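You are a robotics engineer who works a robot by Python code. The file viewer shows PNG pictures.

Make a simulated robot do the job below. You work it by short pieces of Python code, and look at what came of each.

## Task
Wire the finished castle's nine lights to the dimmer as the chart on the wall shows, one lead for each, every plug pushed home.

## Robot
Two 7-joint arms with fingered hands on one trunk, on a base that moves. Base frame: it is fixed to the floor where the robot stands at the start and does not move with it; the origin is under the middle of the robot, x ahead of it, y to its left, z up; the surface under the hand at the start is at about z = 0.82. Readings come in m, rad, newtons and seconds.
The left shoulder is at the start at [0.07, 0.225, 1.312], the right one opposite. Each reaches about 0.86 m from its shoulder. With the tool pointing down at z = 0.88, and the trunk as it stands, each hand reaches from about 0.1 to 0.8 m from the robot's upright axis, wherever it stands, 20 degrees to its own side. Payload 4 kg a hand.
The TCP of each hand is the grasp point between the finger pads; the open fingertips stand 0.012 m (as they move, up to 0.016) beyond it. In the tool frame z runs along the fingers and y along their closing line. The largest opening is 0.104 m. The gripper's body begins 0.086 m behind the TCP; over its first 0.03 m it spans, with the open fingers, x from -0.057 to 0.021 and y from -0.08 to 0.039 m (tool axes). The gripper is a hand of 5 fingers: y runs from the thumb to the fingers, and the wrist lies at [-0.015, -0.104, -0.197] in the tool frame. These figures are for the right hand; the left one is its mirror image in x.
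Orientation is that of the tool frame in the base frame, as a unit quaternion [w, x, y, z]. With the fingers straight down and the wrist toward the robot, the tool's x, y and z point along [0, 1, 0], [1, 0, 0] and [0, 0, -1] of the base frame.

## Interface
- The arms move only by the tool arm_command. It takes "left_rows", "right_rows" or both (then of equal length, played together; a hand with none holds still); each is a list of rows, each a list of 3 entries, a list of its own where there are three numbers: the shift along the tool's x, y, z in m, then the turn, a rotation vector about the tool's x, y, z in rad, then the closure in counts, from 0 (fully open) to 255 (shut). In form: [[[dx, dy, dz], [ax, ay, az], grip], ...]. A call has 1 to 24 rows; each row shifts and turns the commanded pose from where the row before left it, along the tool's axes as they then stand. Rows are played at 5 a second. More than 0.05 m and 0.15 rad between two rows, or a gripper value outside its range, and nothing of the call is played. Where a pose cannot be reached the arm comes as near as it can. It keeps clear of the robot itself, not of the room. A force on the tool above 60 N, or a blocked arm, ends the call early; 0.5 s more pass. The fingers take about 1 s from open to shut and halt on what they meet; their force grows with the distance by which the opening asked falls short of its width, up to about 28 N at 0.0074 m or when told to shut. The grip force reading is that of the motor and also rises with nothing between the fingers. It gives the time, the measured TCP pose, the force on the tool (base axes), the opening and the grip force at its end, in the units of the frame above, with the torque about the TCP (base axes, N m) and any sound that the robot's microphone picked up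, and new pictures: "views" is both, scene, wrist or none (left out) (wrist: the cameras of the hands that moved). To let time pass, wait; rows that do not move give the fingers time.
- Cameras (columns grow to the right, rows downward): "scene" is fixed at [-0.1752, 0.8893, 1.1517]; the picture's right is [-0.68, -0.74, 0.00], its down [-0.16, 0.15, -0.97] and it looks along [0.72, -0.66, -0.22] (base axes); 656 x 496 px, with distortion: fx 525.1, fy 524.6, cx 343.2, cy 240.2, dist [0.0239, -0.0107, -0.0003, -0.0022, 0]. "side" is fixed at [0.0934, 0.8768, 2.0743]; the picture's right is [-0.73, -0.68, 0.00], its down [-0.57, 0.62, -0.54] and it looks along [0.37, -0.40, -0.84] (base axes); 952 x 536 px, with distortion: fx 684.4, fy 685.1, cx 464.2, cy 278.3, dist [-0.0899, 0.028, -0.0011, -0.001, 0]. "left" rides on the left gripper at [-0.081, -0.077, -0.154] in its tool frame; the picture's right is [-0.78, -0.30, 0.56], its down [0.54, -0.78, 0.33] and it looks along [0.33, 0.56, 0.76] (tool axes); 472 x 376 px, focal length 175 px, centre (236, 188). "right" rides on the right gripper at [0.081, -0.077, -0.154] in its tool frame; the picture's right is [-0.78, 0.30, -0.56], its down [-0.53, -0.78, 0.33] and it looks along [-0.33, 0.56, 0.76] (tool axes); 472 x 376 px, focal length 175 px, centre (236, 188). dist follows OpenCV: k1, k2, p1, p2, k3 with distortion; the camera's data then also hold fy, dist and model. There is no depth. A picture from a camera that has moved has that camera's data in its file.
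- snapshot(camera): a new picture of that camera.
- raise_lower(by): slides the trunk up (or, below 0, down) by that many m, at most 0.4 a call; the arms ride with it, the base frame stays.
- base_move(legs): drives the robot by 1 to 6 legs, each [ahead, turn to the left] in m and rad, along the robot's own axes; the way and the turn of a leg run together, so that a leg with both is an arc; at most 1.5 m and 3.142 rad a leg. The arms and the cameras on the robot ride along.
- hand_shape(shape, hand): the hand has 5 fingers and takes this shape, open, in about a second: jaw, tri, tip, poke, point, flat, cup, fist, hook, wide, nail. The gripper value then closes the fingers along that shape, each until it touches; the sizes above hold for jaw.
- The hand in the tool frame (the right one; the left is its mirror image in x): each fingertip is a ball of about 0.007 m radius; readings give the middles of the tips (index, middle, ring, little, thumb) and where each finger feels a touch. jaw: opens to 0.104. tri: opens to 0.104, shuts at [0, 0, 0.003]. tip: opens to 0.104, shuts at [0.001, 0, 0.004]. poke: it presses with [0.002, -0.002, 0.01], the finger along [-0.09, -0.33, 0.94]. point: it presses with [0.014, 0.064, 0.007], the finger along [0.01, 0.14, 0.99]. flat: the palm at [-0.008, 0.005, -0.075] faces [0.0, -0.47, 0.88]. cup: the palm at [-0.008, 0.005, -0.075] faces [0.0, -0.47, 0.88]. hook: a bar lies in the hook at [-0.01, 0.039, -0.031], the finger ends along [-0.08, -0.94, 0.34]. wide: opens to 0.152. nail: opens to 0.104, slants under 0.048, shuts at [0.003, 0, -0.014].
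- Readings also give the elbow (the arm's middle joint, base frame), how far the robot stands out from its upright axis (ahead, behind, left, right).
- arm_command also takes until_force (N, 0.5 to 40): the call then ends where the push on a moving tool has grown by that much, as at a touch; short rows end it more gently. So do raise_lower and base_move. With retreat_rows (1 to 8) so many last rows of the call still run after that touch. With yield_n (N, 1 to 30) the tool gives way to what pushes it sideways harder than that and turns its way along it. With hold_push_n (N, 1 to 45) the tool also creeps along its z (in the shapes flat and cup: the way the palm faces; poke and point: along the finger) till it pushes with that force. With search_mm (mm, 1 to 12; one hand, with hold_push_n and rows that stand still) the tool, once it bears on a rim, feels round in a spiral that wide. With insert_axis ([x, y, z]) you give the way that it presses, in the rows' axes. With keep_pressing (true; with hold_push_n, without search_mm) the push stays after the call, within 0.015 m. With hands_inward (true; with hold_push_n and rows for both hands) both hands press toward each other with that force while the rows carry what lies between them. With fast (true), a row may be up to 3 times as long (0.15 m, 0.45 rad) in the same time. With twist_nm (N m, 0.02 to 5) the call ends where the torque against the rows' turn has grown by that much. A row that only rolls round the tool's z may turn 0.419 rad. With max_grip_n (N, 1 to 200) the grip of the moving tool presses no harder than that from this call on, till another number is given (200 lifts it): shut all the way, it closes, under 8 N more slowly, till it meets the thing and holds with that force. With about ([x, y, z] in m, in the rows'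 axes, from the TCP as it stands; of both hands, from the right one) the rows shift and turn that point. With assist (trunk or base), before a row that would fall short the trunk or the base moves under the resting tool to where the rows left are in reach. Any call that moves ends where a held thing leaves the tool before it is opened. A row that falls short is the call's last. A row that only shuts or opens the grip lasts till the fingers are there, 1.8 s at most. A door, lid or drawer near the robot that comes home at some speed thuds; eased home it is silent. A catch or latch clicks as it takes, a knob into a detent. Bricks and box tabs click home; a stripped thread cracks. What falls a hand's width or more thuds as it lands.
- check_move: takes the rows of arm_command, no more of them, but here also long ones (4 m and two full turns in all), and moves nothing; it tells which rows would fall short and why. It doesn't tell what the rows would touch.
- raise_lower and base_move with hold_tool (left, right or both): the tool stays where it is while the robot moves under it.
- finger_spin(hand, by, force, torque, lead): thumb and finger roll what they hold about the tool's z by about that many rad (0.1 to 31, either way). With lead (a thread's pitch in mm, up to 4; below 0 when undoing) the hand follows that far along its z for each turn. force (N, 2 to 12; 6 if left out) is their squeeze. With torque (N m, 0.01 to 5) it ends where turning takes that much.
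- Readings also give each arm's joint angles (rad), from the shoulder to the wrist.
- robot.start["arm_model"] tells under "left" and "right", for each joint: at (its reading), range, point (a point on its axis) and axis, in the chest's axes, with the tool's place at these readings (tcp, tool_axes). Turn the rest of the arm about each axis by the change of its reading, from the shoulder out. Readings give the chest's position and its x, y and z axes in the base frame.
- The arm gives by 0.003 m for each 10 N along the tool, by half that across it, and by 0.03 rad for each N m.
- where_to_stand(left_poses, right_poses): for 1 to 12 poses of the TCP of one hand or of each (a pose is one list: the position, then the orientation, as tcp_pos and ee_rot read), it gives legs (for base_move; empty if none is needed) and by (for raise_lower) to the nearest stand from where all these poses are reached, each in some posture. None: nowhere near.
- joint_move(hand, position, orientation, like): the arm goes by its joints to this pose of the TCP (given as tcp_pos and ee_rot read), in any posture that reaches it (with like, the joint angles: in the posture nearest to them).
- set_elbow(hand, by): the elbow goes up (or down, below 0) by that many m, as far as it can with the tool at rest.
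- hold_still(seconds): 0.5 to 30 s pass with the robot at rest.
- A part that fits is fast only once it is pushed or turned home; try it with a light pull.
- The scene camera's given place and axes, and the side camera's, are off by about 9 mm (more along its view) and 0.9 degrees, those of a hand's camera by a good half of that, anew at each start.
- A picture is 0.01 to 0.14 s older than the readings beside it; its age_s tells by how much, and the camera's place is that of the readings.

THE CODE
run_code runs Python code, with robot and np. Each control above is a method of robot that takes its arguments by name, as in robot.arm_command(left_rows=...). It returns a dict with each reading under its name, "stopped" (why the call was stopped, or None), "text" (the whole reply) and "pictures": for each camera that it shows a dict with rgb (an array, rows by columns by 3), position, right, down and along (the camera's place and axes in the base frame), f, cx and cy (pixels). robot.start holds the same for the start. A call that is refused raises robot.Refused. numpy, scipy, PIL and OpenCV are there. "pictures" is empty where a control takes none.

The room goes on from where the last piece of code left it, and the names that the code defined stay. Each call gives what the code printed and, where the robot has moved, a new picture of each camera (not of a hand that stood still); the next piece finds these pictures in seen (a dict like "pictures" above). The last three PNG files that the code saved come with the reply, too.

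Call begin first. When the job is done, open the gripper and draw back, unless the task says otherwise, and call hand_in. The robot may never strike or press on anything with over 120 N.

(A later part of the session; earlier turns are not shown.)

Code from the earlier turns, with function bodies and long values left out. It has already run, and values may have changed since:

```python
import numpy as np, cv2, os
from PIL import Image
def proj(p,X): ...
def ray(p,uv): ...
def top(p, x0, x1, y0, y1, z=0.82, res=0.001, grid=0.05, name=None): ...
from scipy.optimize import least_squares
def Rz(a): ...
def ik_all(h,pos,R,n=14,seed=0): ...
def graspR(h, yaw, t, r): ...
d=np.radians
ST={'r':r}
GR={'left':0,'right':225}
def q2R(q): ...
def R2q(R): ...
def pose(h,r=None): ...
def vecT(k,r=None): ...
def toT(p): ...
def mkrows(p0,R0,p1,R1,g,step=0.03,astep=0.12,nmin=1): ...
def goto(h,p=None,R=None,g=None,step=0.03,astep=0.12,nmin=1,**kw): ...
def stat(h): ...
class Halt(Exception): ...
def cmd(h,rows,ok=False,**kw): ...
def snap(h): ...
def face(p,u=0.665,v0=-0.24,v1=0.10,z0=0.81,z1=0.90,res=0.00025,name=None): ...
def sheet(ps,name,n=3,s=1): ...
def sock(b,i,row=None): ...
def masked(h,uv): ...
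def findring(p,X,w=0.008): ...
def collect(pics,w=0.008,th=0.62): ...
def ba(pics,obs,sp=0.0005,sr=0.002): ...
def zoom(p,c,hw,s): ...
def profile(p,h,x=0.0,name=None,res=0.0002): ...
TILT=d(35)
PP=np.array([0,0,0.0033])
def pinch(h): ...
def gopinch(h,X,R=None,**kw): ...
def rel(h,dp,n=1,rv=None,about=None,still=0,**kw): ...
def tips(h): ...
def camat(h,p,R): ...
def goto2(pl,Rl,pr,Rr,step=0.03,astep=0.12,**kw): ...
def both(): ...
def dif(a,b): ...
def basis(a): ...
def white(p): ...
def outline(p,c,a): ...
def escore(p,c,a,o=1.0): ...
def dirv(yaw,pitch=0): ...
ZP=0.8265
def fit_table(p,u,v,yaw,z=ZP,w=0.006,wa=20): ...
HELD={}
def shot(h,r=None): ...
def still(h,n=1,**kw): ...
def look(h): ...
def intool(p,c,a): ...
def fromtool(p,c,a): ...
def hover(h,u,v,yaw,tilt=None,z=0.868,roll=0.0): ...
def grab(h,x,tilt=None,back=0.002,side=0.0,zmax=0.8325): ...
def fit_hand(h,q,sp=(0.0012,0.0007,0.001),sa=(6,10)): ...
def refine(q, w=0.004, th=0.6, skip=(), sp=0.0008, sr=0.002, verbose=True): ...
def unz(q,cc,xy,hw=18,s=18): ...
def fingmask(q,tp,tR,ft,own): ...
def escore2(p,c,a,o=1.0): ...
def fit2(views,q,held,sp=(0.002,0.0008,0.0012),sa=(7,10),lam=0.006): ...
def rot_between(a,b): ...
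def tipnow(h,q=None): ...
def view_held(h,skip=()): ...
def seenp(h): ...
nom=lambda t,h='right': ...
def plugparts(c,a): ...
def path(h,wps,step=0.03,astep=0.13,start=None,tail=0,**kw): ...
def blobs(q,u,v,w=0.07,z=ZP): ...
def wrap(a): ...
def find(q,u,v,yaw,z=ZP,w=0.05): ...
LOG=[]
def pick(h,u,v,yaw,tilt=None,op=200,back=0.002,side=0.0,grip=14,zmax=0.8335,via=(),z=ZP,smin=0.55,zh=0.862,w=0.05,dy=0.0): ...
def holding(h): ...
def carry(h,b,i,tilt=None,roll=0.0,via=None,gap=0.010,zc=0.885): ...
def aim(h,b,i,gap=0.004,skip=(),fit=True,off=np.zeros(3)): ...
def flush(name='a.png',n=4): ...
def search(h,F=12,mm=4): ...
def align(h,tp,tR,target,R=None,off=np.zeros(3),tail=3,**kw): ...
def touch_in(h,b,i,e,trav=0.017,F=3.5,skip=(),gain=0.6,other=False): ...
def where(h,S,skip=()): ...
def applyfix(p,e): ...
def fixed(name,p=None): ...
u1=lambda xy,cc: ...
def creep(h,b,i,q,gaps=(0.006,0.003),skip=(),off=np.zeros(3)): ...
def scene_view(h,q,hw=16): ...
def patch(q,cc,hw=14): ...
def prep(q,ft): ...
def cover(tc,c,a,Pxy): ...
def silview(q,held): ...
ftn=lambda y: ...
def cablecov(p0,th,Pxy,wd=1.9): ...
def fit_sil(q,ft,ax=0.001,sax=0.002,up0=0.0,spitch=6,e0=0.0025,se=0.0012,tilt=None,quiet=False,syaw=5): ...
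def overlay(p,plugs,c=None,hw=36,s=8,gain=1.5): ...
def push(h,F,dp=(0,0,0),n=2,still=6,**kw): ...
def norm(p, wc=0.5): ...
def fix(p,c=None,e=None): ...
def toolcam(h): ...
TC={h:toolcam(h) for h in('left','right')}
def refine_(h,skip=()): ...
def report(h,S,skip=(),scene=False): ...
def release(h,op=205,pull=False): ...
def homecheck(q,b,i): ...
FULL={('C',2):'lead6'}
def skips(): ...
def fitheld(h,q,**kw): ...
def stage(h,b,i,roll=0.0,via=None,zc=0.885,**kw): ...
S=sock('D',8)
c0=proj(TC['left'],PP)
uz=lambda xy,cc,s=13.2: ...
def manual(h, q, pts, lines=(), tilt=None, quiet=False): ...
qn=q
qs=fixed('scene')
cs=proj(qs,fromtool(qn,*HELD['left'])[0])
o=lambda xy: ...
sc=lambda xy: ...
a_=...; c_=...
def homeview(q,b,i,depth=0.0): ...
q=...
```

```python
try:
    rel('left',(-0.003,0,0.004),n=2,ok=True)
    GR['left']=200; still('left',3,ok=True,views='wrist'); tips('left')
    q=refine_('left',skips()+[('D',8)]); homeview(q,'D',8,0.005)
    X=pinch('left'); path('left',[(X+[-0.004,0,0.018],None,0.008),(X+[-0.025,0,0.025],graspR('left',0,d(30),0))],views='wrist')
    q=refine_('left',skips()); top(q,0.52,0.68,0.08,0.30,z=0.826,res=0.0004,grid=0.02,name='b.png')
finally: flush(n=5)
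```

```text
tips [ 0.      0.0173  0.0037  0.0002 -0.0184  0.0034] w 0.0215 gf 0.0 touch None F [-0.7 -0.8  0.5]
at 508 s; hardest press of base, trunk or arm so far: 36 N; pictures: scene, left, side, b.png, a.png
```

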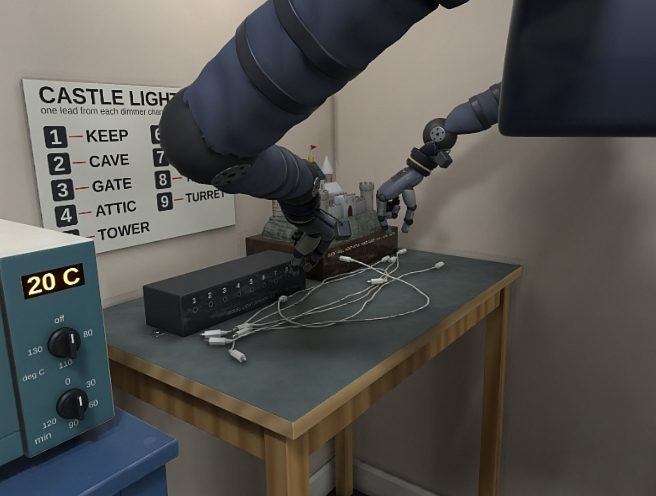

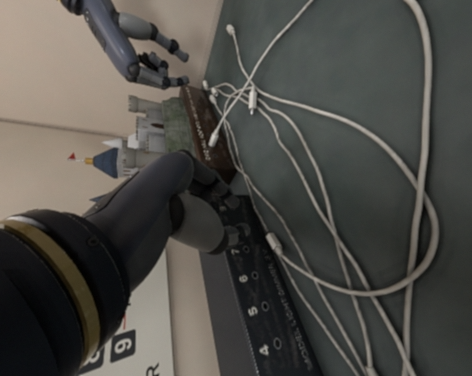

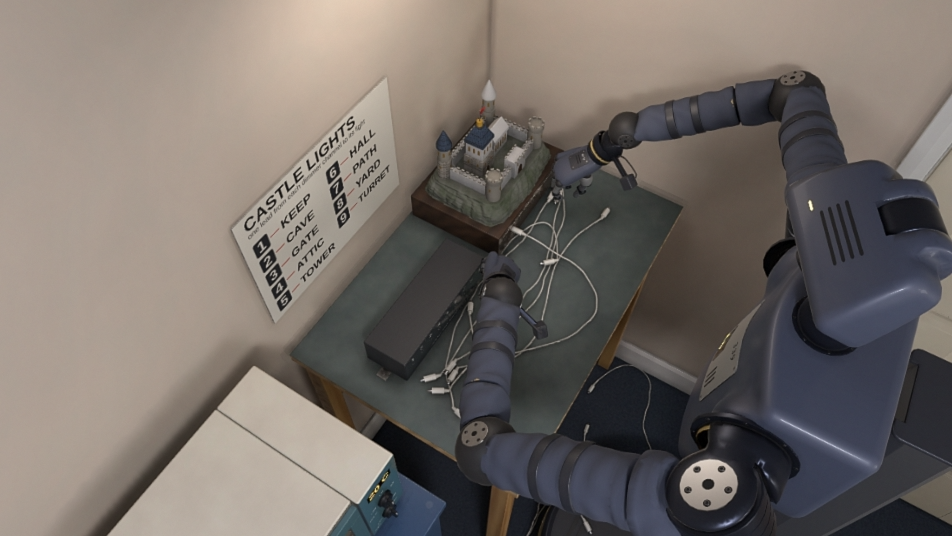

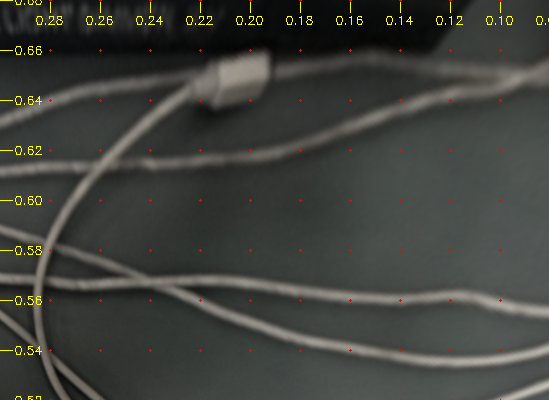

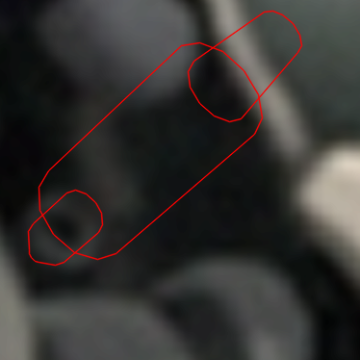

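```python
def seat(h):
    r=ST['r']; t=r.get(h+'_touch'); f=np.array(r[h+'_fingertips'])
    if not holding(h): return None
    return 0.5*(t[0][2]+t[4][2])-0.0035
def pick(h,u,v,yaw,tilt=None,op=200,back=0.001,side=0.0,grip=13,zmax=0.8335,via=(),z=ZP,smin=0.55,zh=0.862,w=0.05,dy=0.0,tries=3,press=0.0,good=(-0.0013,0.0013)):
    tilt=TILT if tilt is None else tilt; GR[h]=op
    path(h,list(via)+[((u,v,zh),graspR(h,yaw+dy,tilt,0))],tail=1,views='wrist')
    q=fix(shot(h)); x,s=find(q,u,v,yaw,z,w); print('t',ST['r']['clock'],'found',x[:2],round(np.degrees(x[2]),1),round(s,2)); LOG.append(overlay(q,[(np.r_[x[:2],z],dirv(x[2]))],hw=45,s=4))
    if s<smin or abs(wrap(x[2]-yaw))>d(50): print('NOT FOUND'); return False
    R=graspR(h,x[2]+dy,tilt,0); X=np.r_[x[:2],0]-dirv(x[2])*back+R[:,1]*side
    path(h,[(X+[0,0,0.8465],R)],tail=1,views='wrist')
    q=fix(shot(h)); x2,s=fit_table(q,x[0],x[1],x[2],z=z,w=0.004,wa=10); print('  low',x2[:2],round(np.degrees(x2[2]),1),round(s,2))
    if s>0.5: x=x2; R=graspR(h,x[2]+dy,tilt,0); X=np.r_[x[:2],0]-dirv(x[2])*back+R[:,1]*side
    path(h,[(X+[0,0,0.8385],R,0.005),(X+[0,0,0.825],R,0.003)],start=(q['tp'],q['tR']),until_force=3,ok=True,views='wrist')
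    zz=pinch(h)[2]; print('  touch',pinch(h)); tips(h)
    q=fix(shot(h)); LOG.append(overlay(q,[(np.r_[x[:2],z],dirv(x[2]))],c=proj(TC[h],PP),hw=30,s=6))
    if zz>zmax: print('TOO HIGH'); return False
    HELD[h]=(nom(tilt,h)[0]+nom(tilt,h)[1]*(back-0.001),nom(tilt,h)[1])
    for k in range(tries):
        GR[h]=255
        if press: rel(h,(0,0,-press),n=1,still=4,max_grip_n=grip,ok=True)
        else: still(h,4,max_grip_n=grip,ok=True)
        tips(h); e=seat(h); print('  seat',None if e is None else round(e*1000,1))
        if e is None or good[0]<=e<=good[1] or k==tries-1: break
        press=0.0008 if e>0 else -0.0006
        GR[h]=op+5; still(h,2,ok=True)
    return holding(h)
try:
    goto2((0.56,0.30,0.93),graspR('left',d(30),d(25),0),(0.52,-0.17,0.885),graspR('right',d(-100),d(25),0),step=0.04,views='wrist')
    qr=fix(shot('right')); bl=blobs(qr,0.50,-0.18,0.07); print(bl)
    cc,a=bl[0]; a=d(-110)+wrap(2*(a-d(-110)))/2
    x,s=fit_table(qr,cc[0],cc[1],a,wa=30); print(x,s)
    ok=pick('right',x[0],x[1],x[2],w=0.03)
    if ok:
        e=seat('right')
        q=stage('right','C',3,via=[((0.56,-0.12,0.885),graspR('right',d(-55),TILT,0))],ax=0.001,sax=0.0015,spitch=3,e0=1.6*e,se=0.0009)
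        if q: LOG.append(np.clip(zoom(q,proj(TC['right'],PP),17,11)[0]*2.0,0,255).astype(np.uint8)); scene_view('right',q)
finally: flush(n=3)
```

```text
[(array([ 0.526 , -0.1765]), np.float64(1.4468691774135611))]
[ 0.5258 -0.1777 -1.7237] 0.8909153887798854
t 516.9 found [ 0.5277 -0.1786] -98.9 0.9
  low [ 0.5289 -0.18  ] -100.2 0.9
STOPPED right stopped in row 7 (right hand): the force on the tool changed by as much as was asked; the commanded pose now lies on the row's line, as far along as the tool got
  touch [ 0.528  -0.1802  0.8293]
  tips [ 0.0001  0.0175  0.0037 -0.0002 -0.0183  0.0028] w 0.0223 gf 0.1 touch [None, None, None, None, [0.0037, -0.0228, 0.0121]] F [-0.3 -0.5  0.1]
  tips [ 0.0012  0.0083  0.0039  0.0002 -0.011   0.0027] w 0.0061 gf 5.8 touch [[0.0008, 0.0068, 0.0048], None, None, None, [0.0002, -0.0054, 0.0031]] F [-0.2 -0.7  1.4]
  seat 0.4
  tips [ 0.0009  0.0104  0.0041  0.0009 -0.0111  0.0027] w 0.0083 gf 5.6 touch [[0.0013, 0.007, 0.0029], None, None, None, [0.0009, -0.0048, 0.0026]] F [ 0.6 -0.   0.3]
rings [('C', 5), ('C', 6), ('C', 7)] shift mm [-0.5 -0.1 -0.4] res 0.13
  sil: ax -3.4 e -0.9 yaw 1.1 noseup 7.6 score 164 fg/bg [63. 25.]
t 528.4 tip-sock [-14.7   3.1   5.7]
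rings [('C', 5), ('C', 6), ('C', 7)] shift mm [ 0.   0.7 -0.2] res 0.15
  sil: ax -3.7 e -0.8 yaw -1.0 noseup 7.3 score 156 fg/bg [65. 20.]
t 530.5 tip-sock [-3.3 -1.6 -1.2] axis [ 0.999 -0.044 -0.005]
  tips [ 0.0009  0.0104  0.0041  0.0009 -0.0111  0.0027] w 0.0083 gf 5.7 touch [[0.0011, 0.007, 0.0033], None, None, None, [0.0008, -0.0047, 0.0033]] F [ 0.2  0.1 -0.9]
at 532 s; hardest press of base, trunk or arm so far: 36 N; pictures: scene, right, left, side, a.png
```

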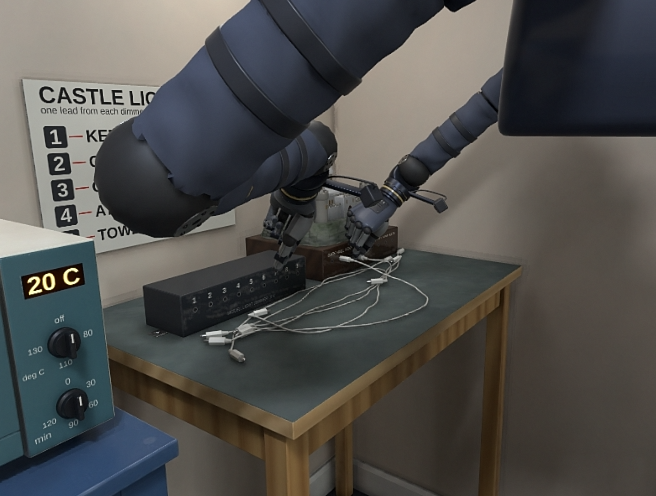

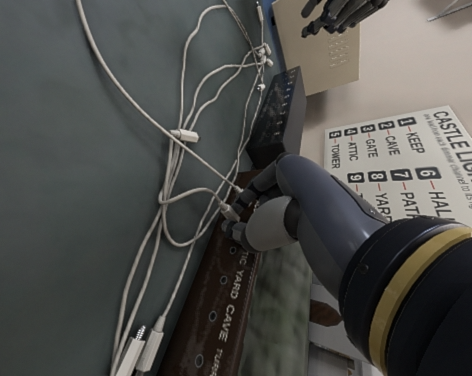

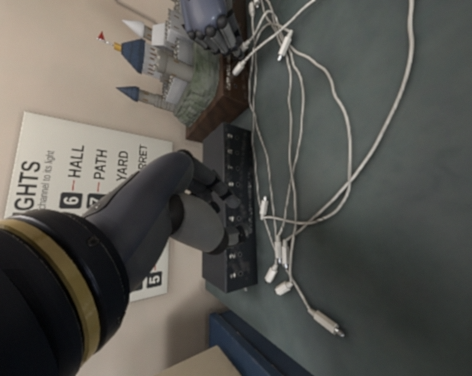

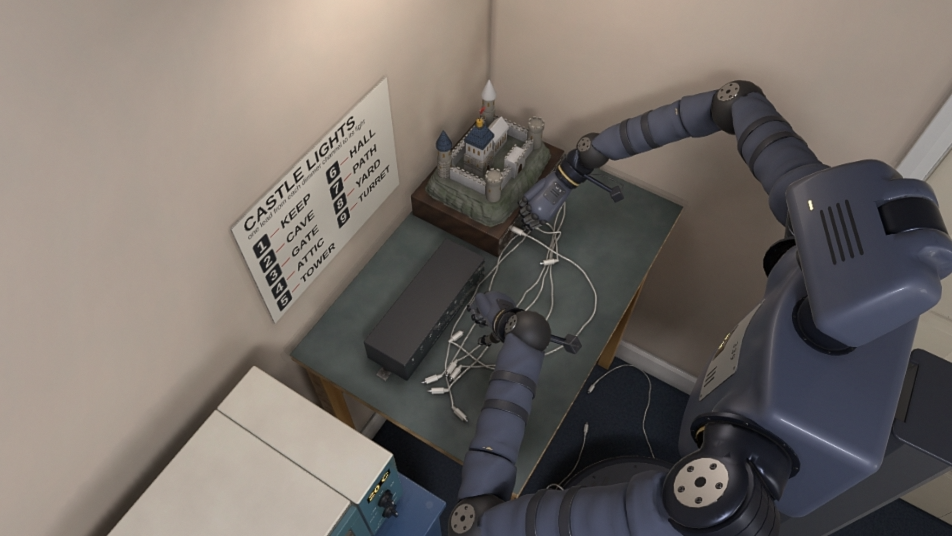

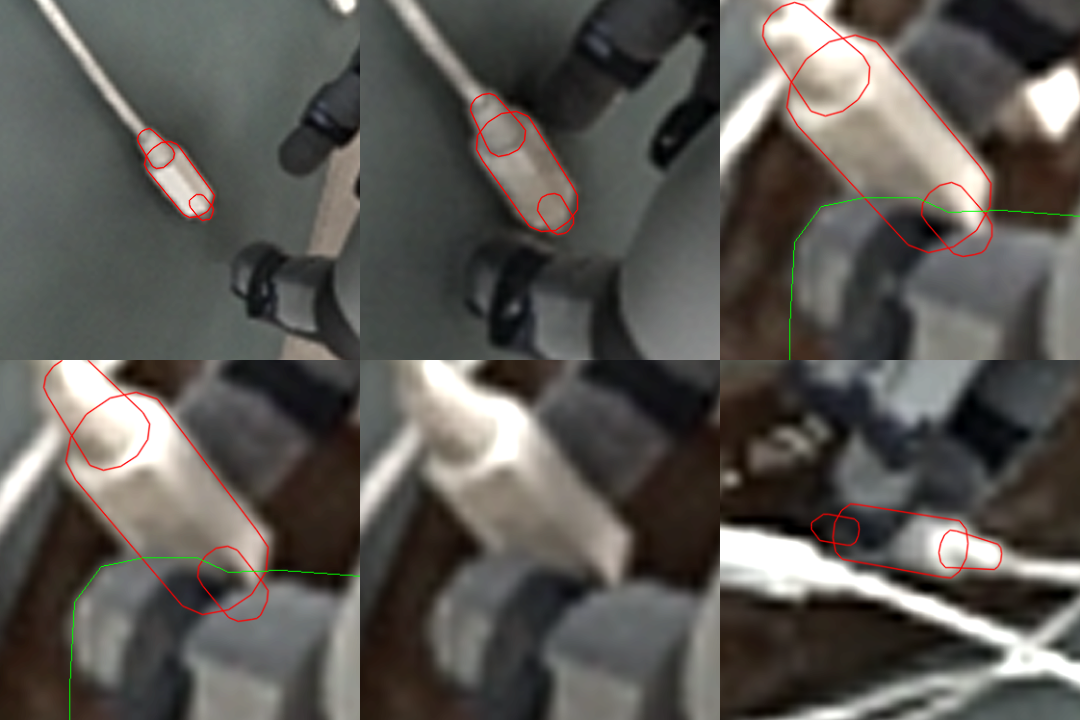

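```python
def shear(h):
    f=np.array(ST['r'][h+'_fingertips']); return f[0,0]-f[4,0]
def insert(h,b,i,q,forces=(3,7,13,15),scene=True):
    S=sock(b,i); sk=skips()+[(b,i)]; e=tipnow(h,q)-S
    rel(h,(max(-0.0025-e[0],0.0003),-e[1],-e[2]),n=2,views='wrist'); q=refine_(h,sk); e=tipnow(h,q)-S; print('  pre',np.round(e*1000,1))
    if np.hypot(e[1],e[2])>0.0013:
        rel(h,(0.0003,-e[1]*0.8,-e[2]*0.8),n=1,views='wrist'); q=refine_(h,sk); e=tipnow(h,q)-S; print('  pre',np.round(e*1000,1))
    return drive(h,b,i,e,forces,scene)
def drive(h,b,i,e,forces=(3,7,13,15),scene=True):
    S=sock(b,i); sk=skips()+[(b,i)]; snapd=False
    for F in forces:
        dp=np.array([0,-e[1]*0.7,-e[2]*0.7]); dp=dp if np.linalg.norm(dp)>0.0004 else np.zeros(3)
        r=push(h,F,dp,n=1,still=7 if F<10 else 10); q,e=report(h,S,sk); st=seat(h)
        if 'snap' in str(r.get('heard')): snapd=True; break
        if st is None or abs(st)>0.0035 or abs(shear(h))>0.006: print('PLUG SHIFTED',st,shear(h)); break
    if scene: scene_view(h,q)
    return snapd,q,e
try:
    sn,q,e=insert('right','C',3,q)
    if sn:
        FULL[('C',3)]='lead5'; release('right'); homecheck(refine_('right',skips()),'C',3)
finally: flush(n=3)
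```

```text
pre [-2.8  0.7  1.1]
  tips [ 0.0006  0.0092  0.0034  0.0014 -0.0099  0.0031] w 0.0081 gf 6.1 touch [[0.0014, 0.0079, 0.0038], None, None, None, [0.0013, -0.0039, 0.0026]] F [-1.3 -0.2 -1.2]
  mean F [-0.3086  0.09   -0.25  ]
t 540.5 tip-sock [ 4.7 -0.2  0.1] pinch-sock [-12.7  -1.1  -0.1]
  tips [ 0.0033  0.0082  0.004   0.0008 -0.0093  0.0023] w 0.0067 gf 13.0 touch [[0.0029, 0.0069, 0.0038], None, None, None, [0.0018, -0.0041, 0.0028]] F [-6.2 -1.   0.2]
  mean F [-4.2386 -0.4873  0.45  ]
t 542.8 tip-sock [ 8.3 -0.6 -0.4] pinch-sock [-9.1 -1.5 -0.6]
  tips [ 0.0033  0.0082  0.0029  0.0021 -0.0098  0.0017] w 0.0075 gf 12.8 touch [[0.0022, 0.0077, 0.0049], None, None, None, [0.0018, -0.0056, 0.0042]] F [-12.9  -1.9   1.8]
  mean F [-10.9302  -0.492    0.99  ]
t 545.9 tip-sock [11.8  0.1  0.2] pinch-sock [-5.5 -0.8  0.1]
  tips [ 0.0033  0.0082  0.0029  0.0021 -0.0098  0.0017] w 0.0078 gf 12.9 touch [[0.0003, 0.0077, 0.0064], None, None, None, [0.0025, -0.0063, 0.0048]] F [-15.6  -1.1   1.6]
  mean F [-14.8896  -0.2693   1.77  ]
t 548.7 tip-sock [11.8  0.1 -0. ] pinch-sock [-5.6 -0.9 -0.1]
at 550 s; hardest press of base, trunk or arm so far: 36 N; pictures: scene, right, side, a.png
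```

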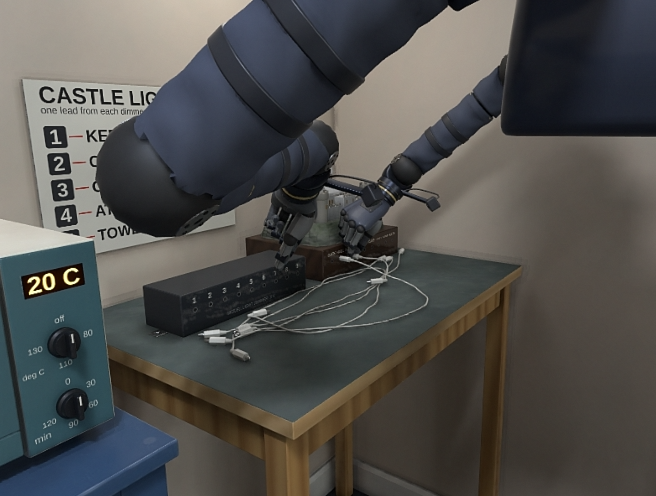

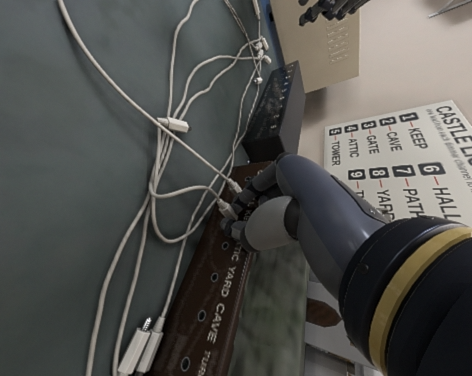

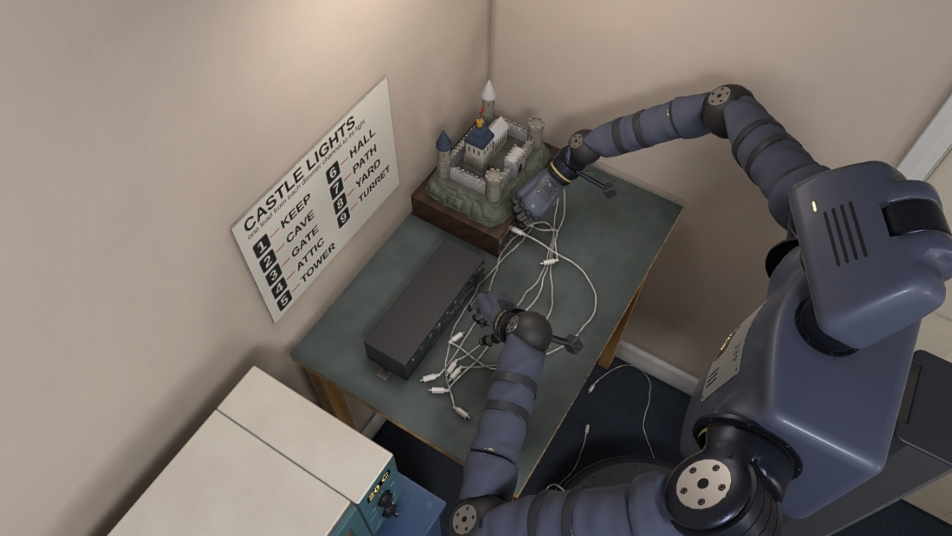

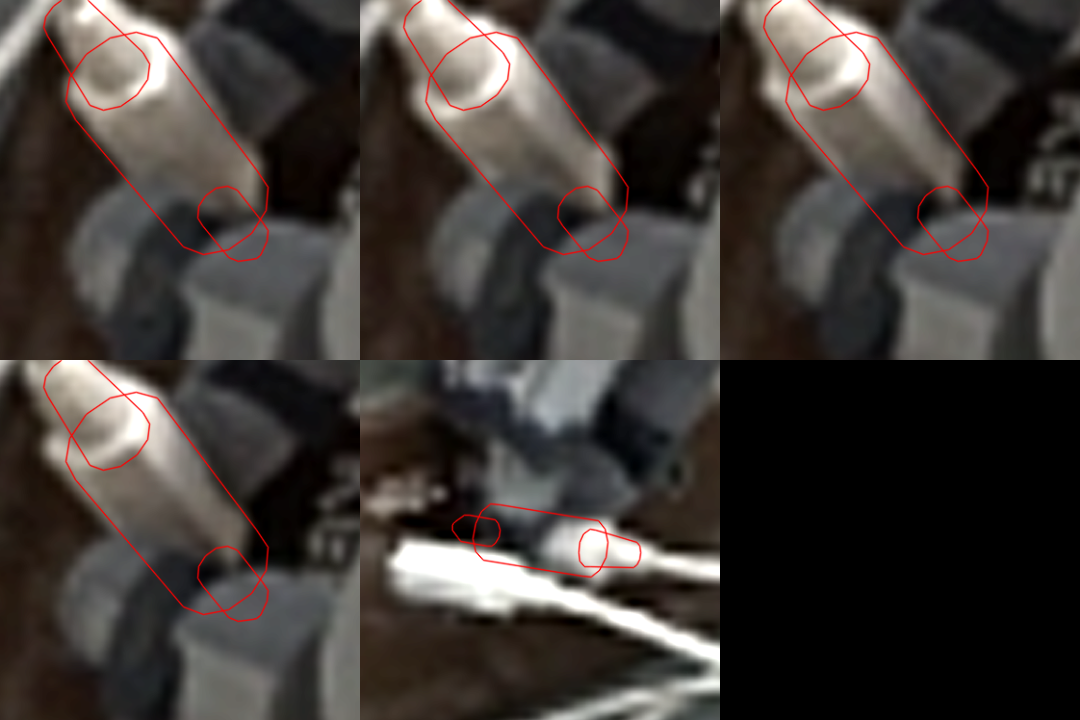

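```python
def regrip(h,b,i,q,dist=0.0155,op=208,grip=13):
    # open, put the pinch on the socket axis at dist before the face, close
    S=sock(b,i); sk=skips()+[(b,i)]; f=vecT(h+'_wrist_force')[0]
    if f<-2: rel(h,(f*0.0003,0,0),n=1)
    GR[h]=op; still(h,2,ok=True,views='wrist'); q=refine_(h,sk); homecheck(q,b,i)
    dp=S-[dist,0,0]-(q['tp']+q['tR']@PP); rel(h,dp,n=2,views='wrist'); q=refine_(h,sk); dp=S-[dist,0,0]-(q['tp']+q['tR']@PP); print('  regrip err',np.round(dp*1000,1))
    GR[h]=255; rel(h,dp*0.7,n=1,still=3,max_grip_n=grip,ok=True,views='wrist'); tips(h)
    q=refine_(h,sk); HELD[h]=intool(q,S-[0.0109+0.003,0,0],np.array([1.,0,0])); return q
try:
    q=regrip('right','C',3,q)
    sn,q,e=drive('right','C',3,np.zeros(3),forces=(13,16),scene=False)
    if sn:
        FULL[('C',3)]='lead5'; release('right'); homecheck(refine_('right',skips()),'C',3)
finally: flush(n=4)
```

```text
C 3 front face to socket mm [-1.6  0.5  0.3] 0.83
  regrip err [-7.5 -0.4 -1. ]
  tips [ 0.0004  0.0101  0.0031  0.     -0.0103  0.0026] w 0.0102 gf 13.0 touch [[0.0004, 0.0051, 0.0034], None, None, None, [0.0008, -0.0062, 0.0034]] F [1.1 0.1 0.4]
  >> heard snap
  tips [ 0.0004  0.0101  0.0031  0.0016 -0.0107  0.003 ] w 0.0093 gf 12.8 touch [[0.0016, 0.0055, 0.0038], None, None, None, [0.0024, -0.005, 0.0028]] F [-13.3  -0.3   2.7]
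  mean F [-9.913  -0.1278  1.91  ]
t 564.3 tip-sock [12.3  0.7  0.1] pinch-sock [-8.1  0.6  0.5]
  tips [ 0.0001  0.0161  0.0041 -0.0013 -0.0179  0.0029] w 0.0204 gf 0.1 touch [[0.0038, 0.0266, -0.0008], None, None, None, None] F [-0.2  0.9  0.4]
C 3 front face to socket mm [-2.1 -0.  -0.1] 0.74
at 571 s; hardest press of base, trunk or arm so far: 36 N; pictures: scene, right, side, a.png
```

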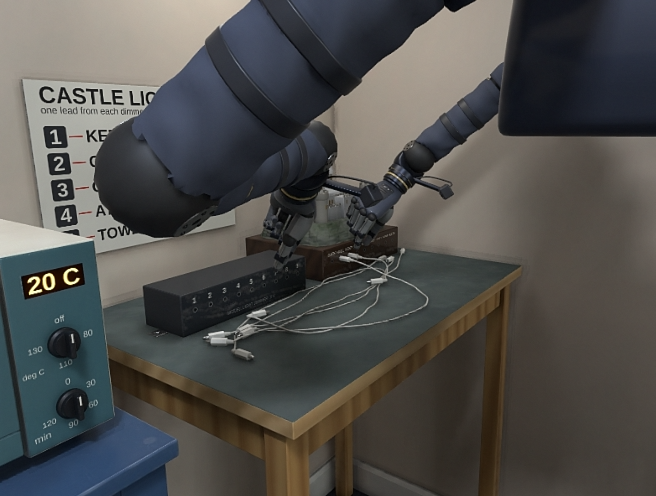

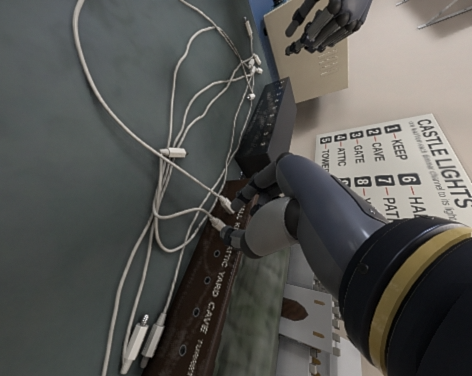

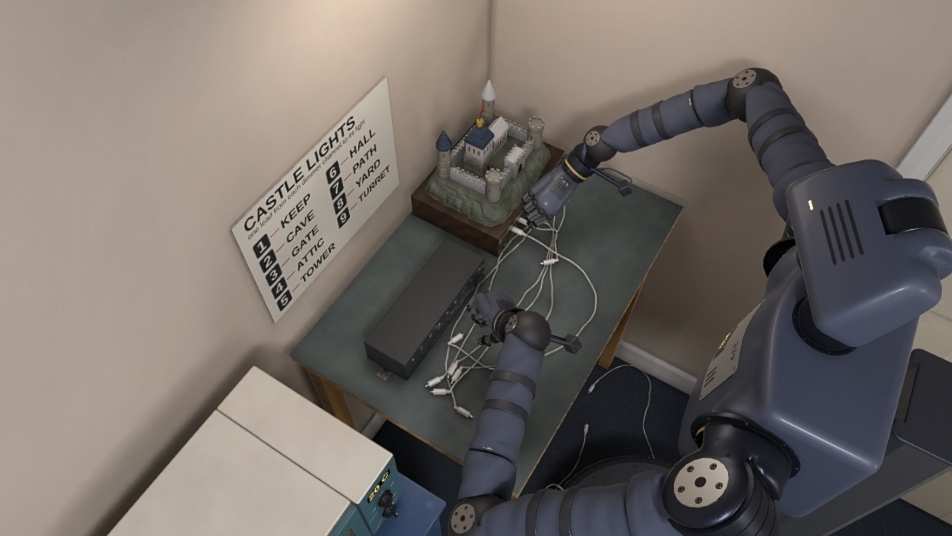

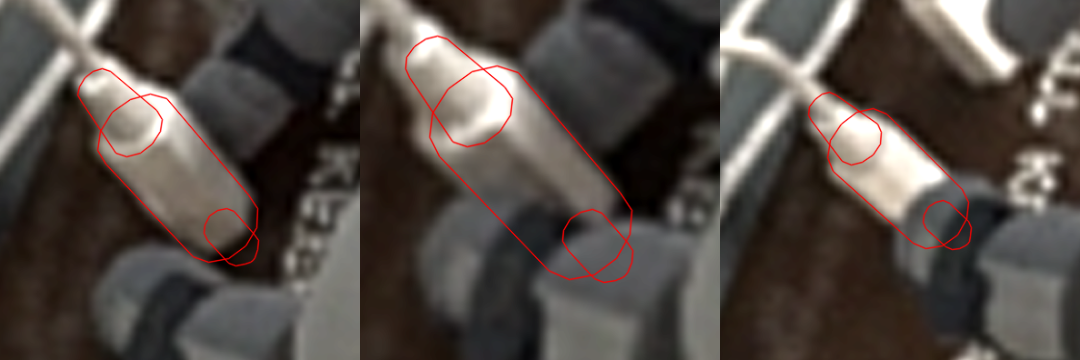

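```python
import inspect, types
ps=robot.snapshot(camera='side')['pictures']['side']; pc=robot.snapshot(camera='scene')['pictures']['scene']
Image.fromarray(ps['rgb']).resize((1904,1072),Image.LANCZOS).save('side.png')
Image.fromarray(pc['rgb']).resize((1312,992),Image.LANCZOS).save('scene.png')
top(fixed('side',ps),0.3,0.75,-0.32,0.55,z=0.823,res=0.0006,name='top.png');
```

```text
at 577 s; hardest press of base, trunk or arm so far: 36 N; pictures: side.png, scene.png, top.png
```

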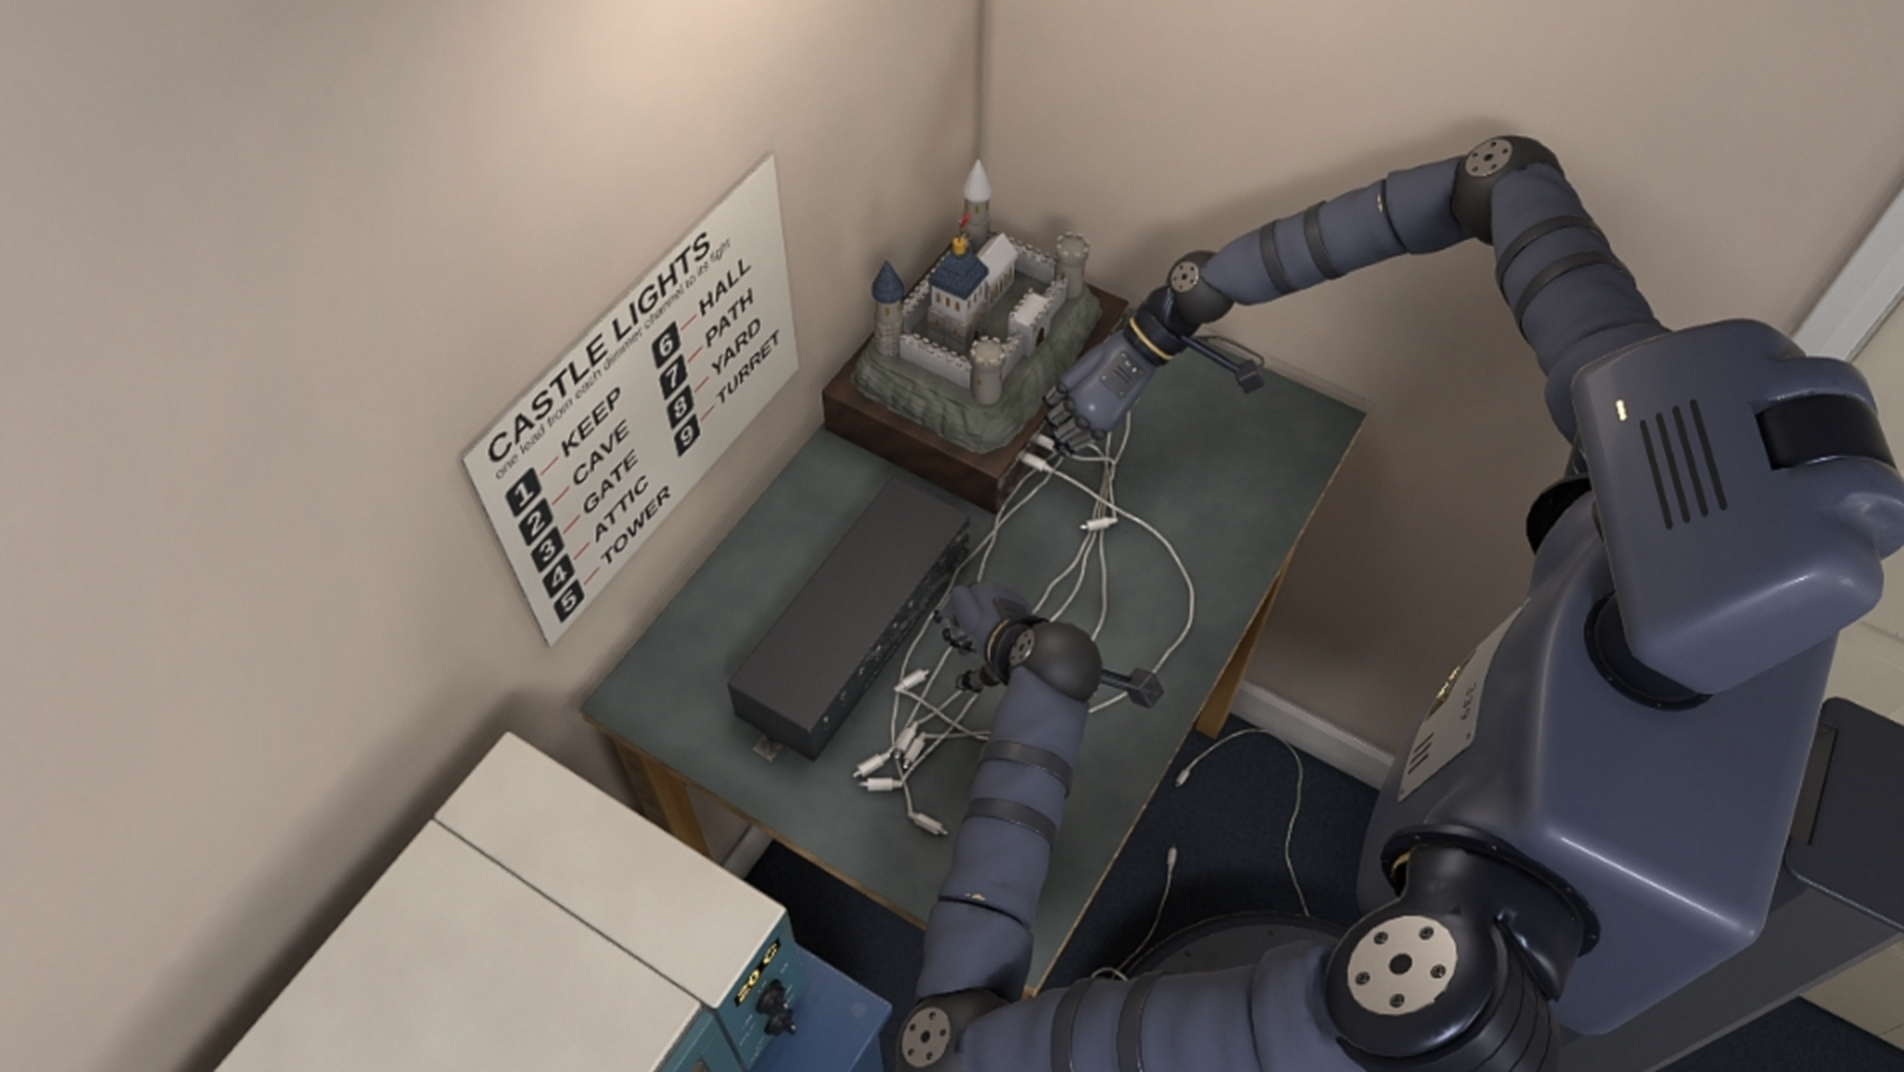

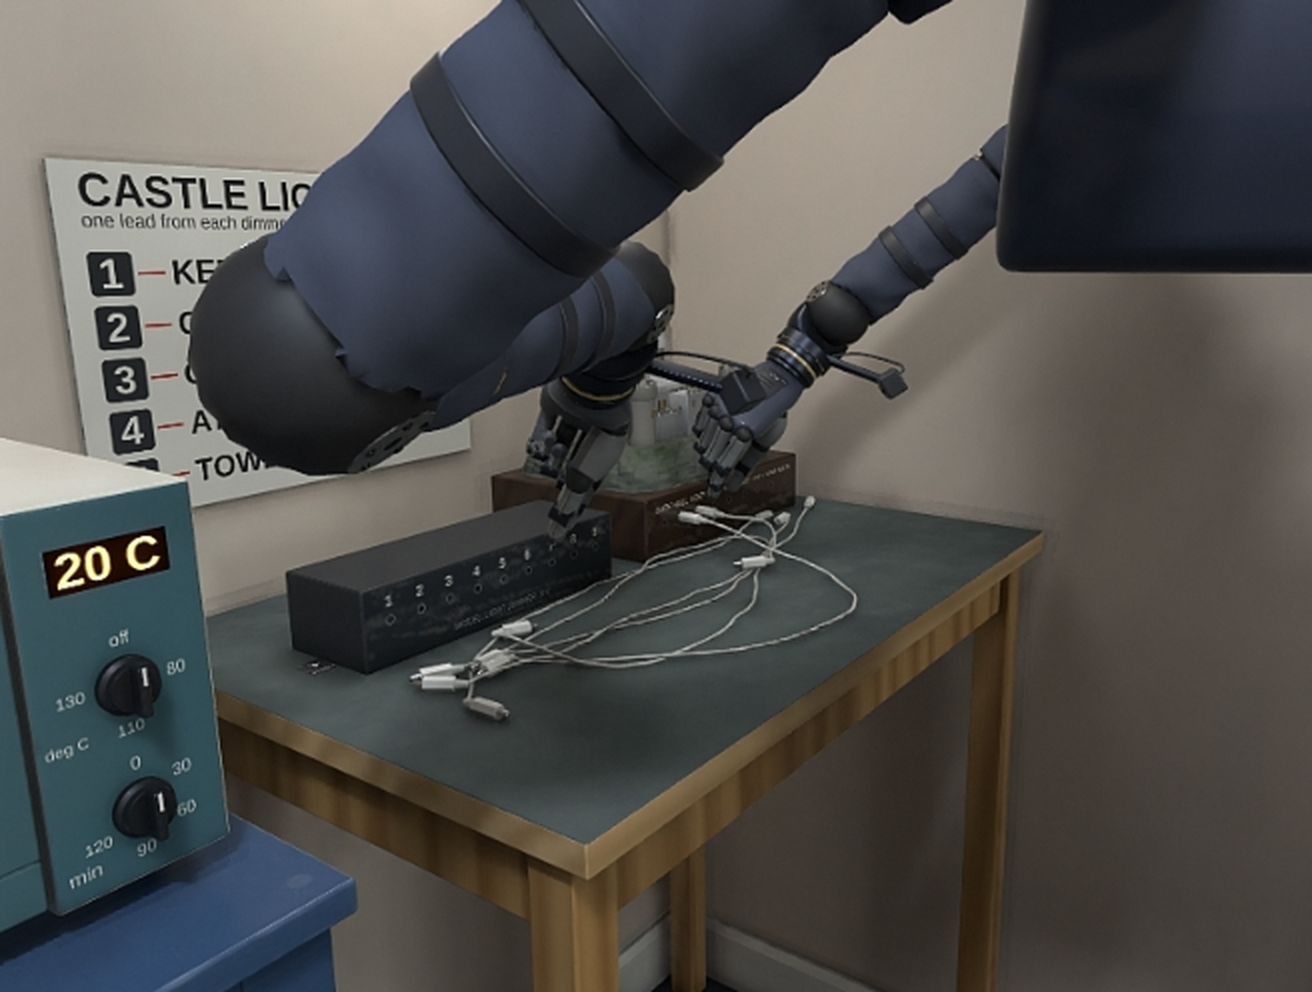

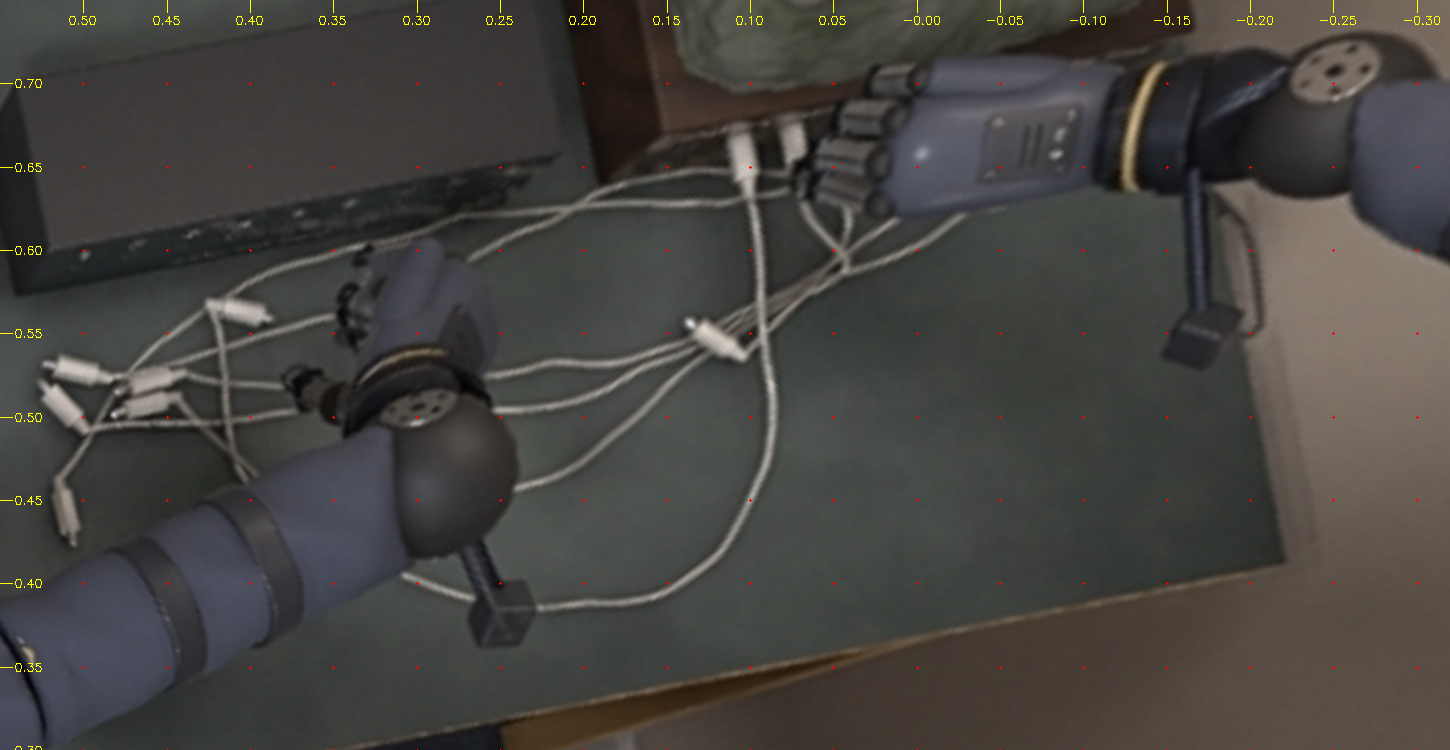

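```python
top(fixed('side',toT(ps)),0.33,0.72,-0.30,0.53,z=0.824,res=0.0005,name='top.png')
ql=seenp('left'); qr=seenp('right')
Image.fromarray(np.hstack([cv2.resize(ql['rgb'],None,fx=2,fy=2,interpolation=cv2.INTER_CUBIC),cv2.resize(qr['rgb'],None,fx=2,fy=2,interpolation=cv2.INTER_CUBIC)])).save('hands.png')
```

```text
at 577 s; hardest press of base, trunk or arm so far: 36 N; pictures: top.png, hands.png
```

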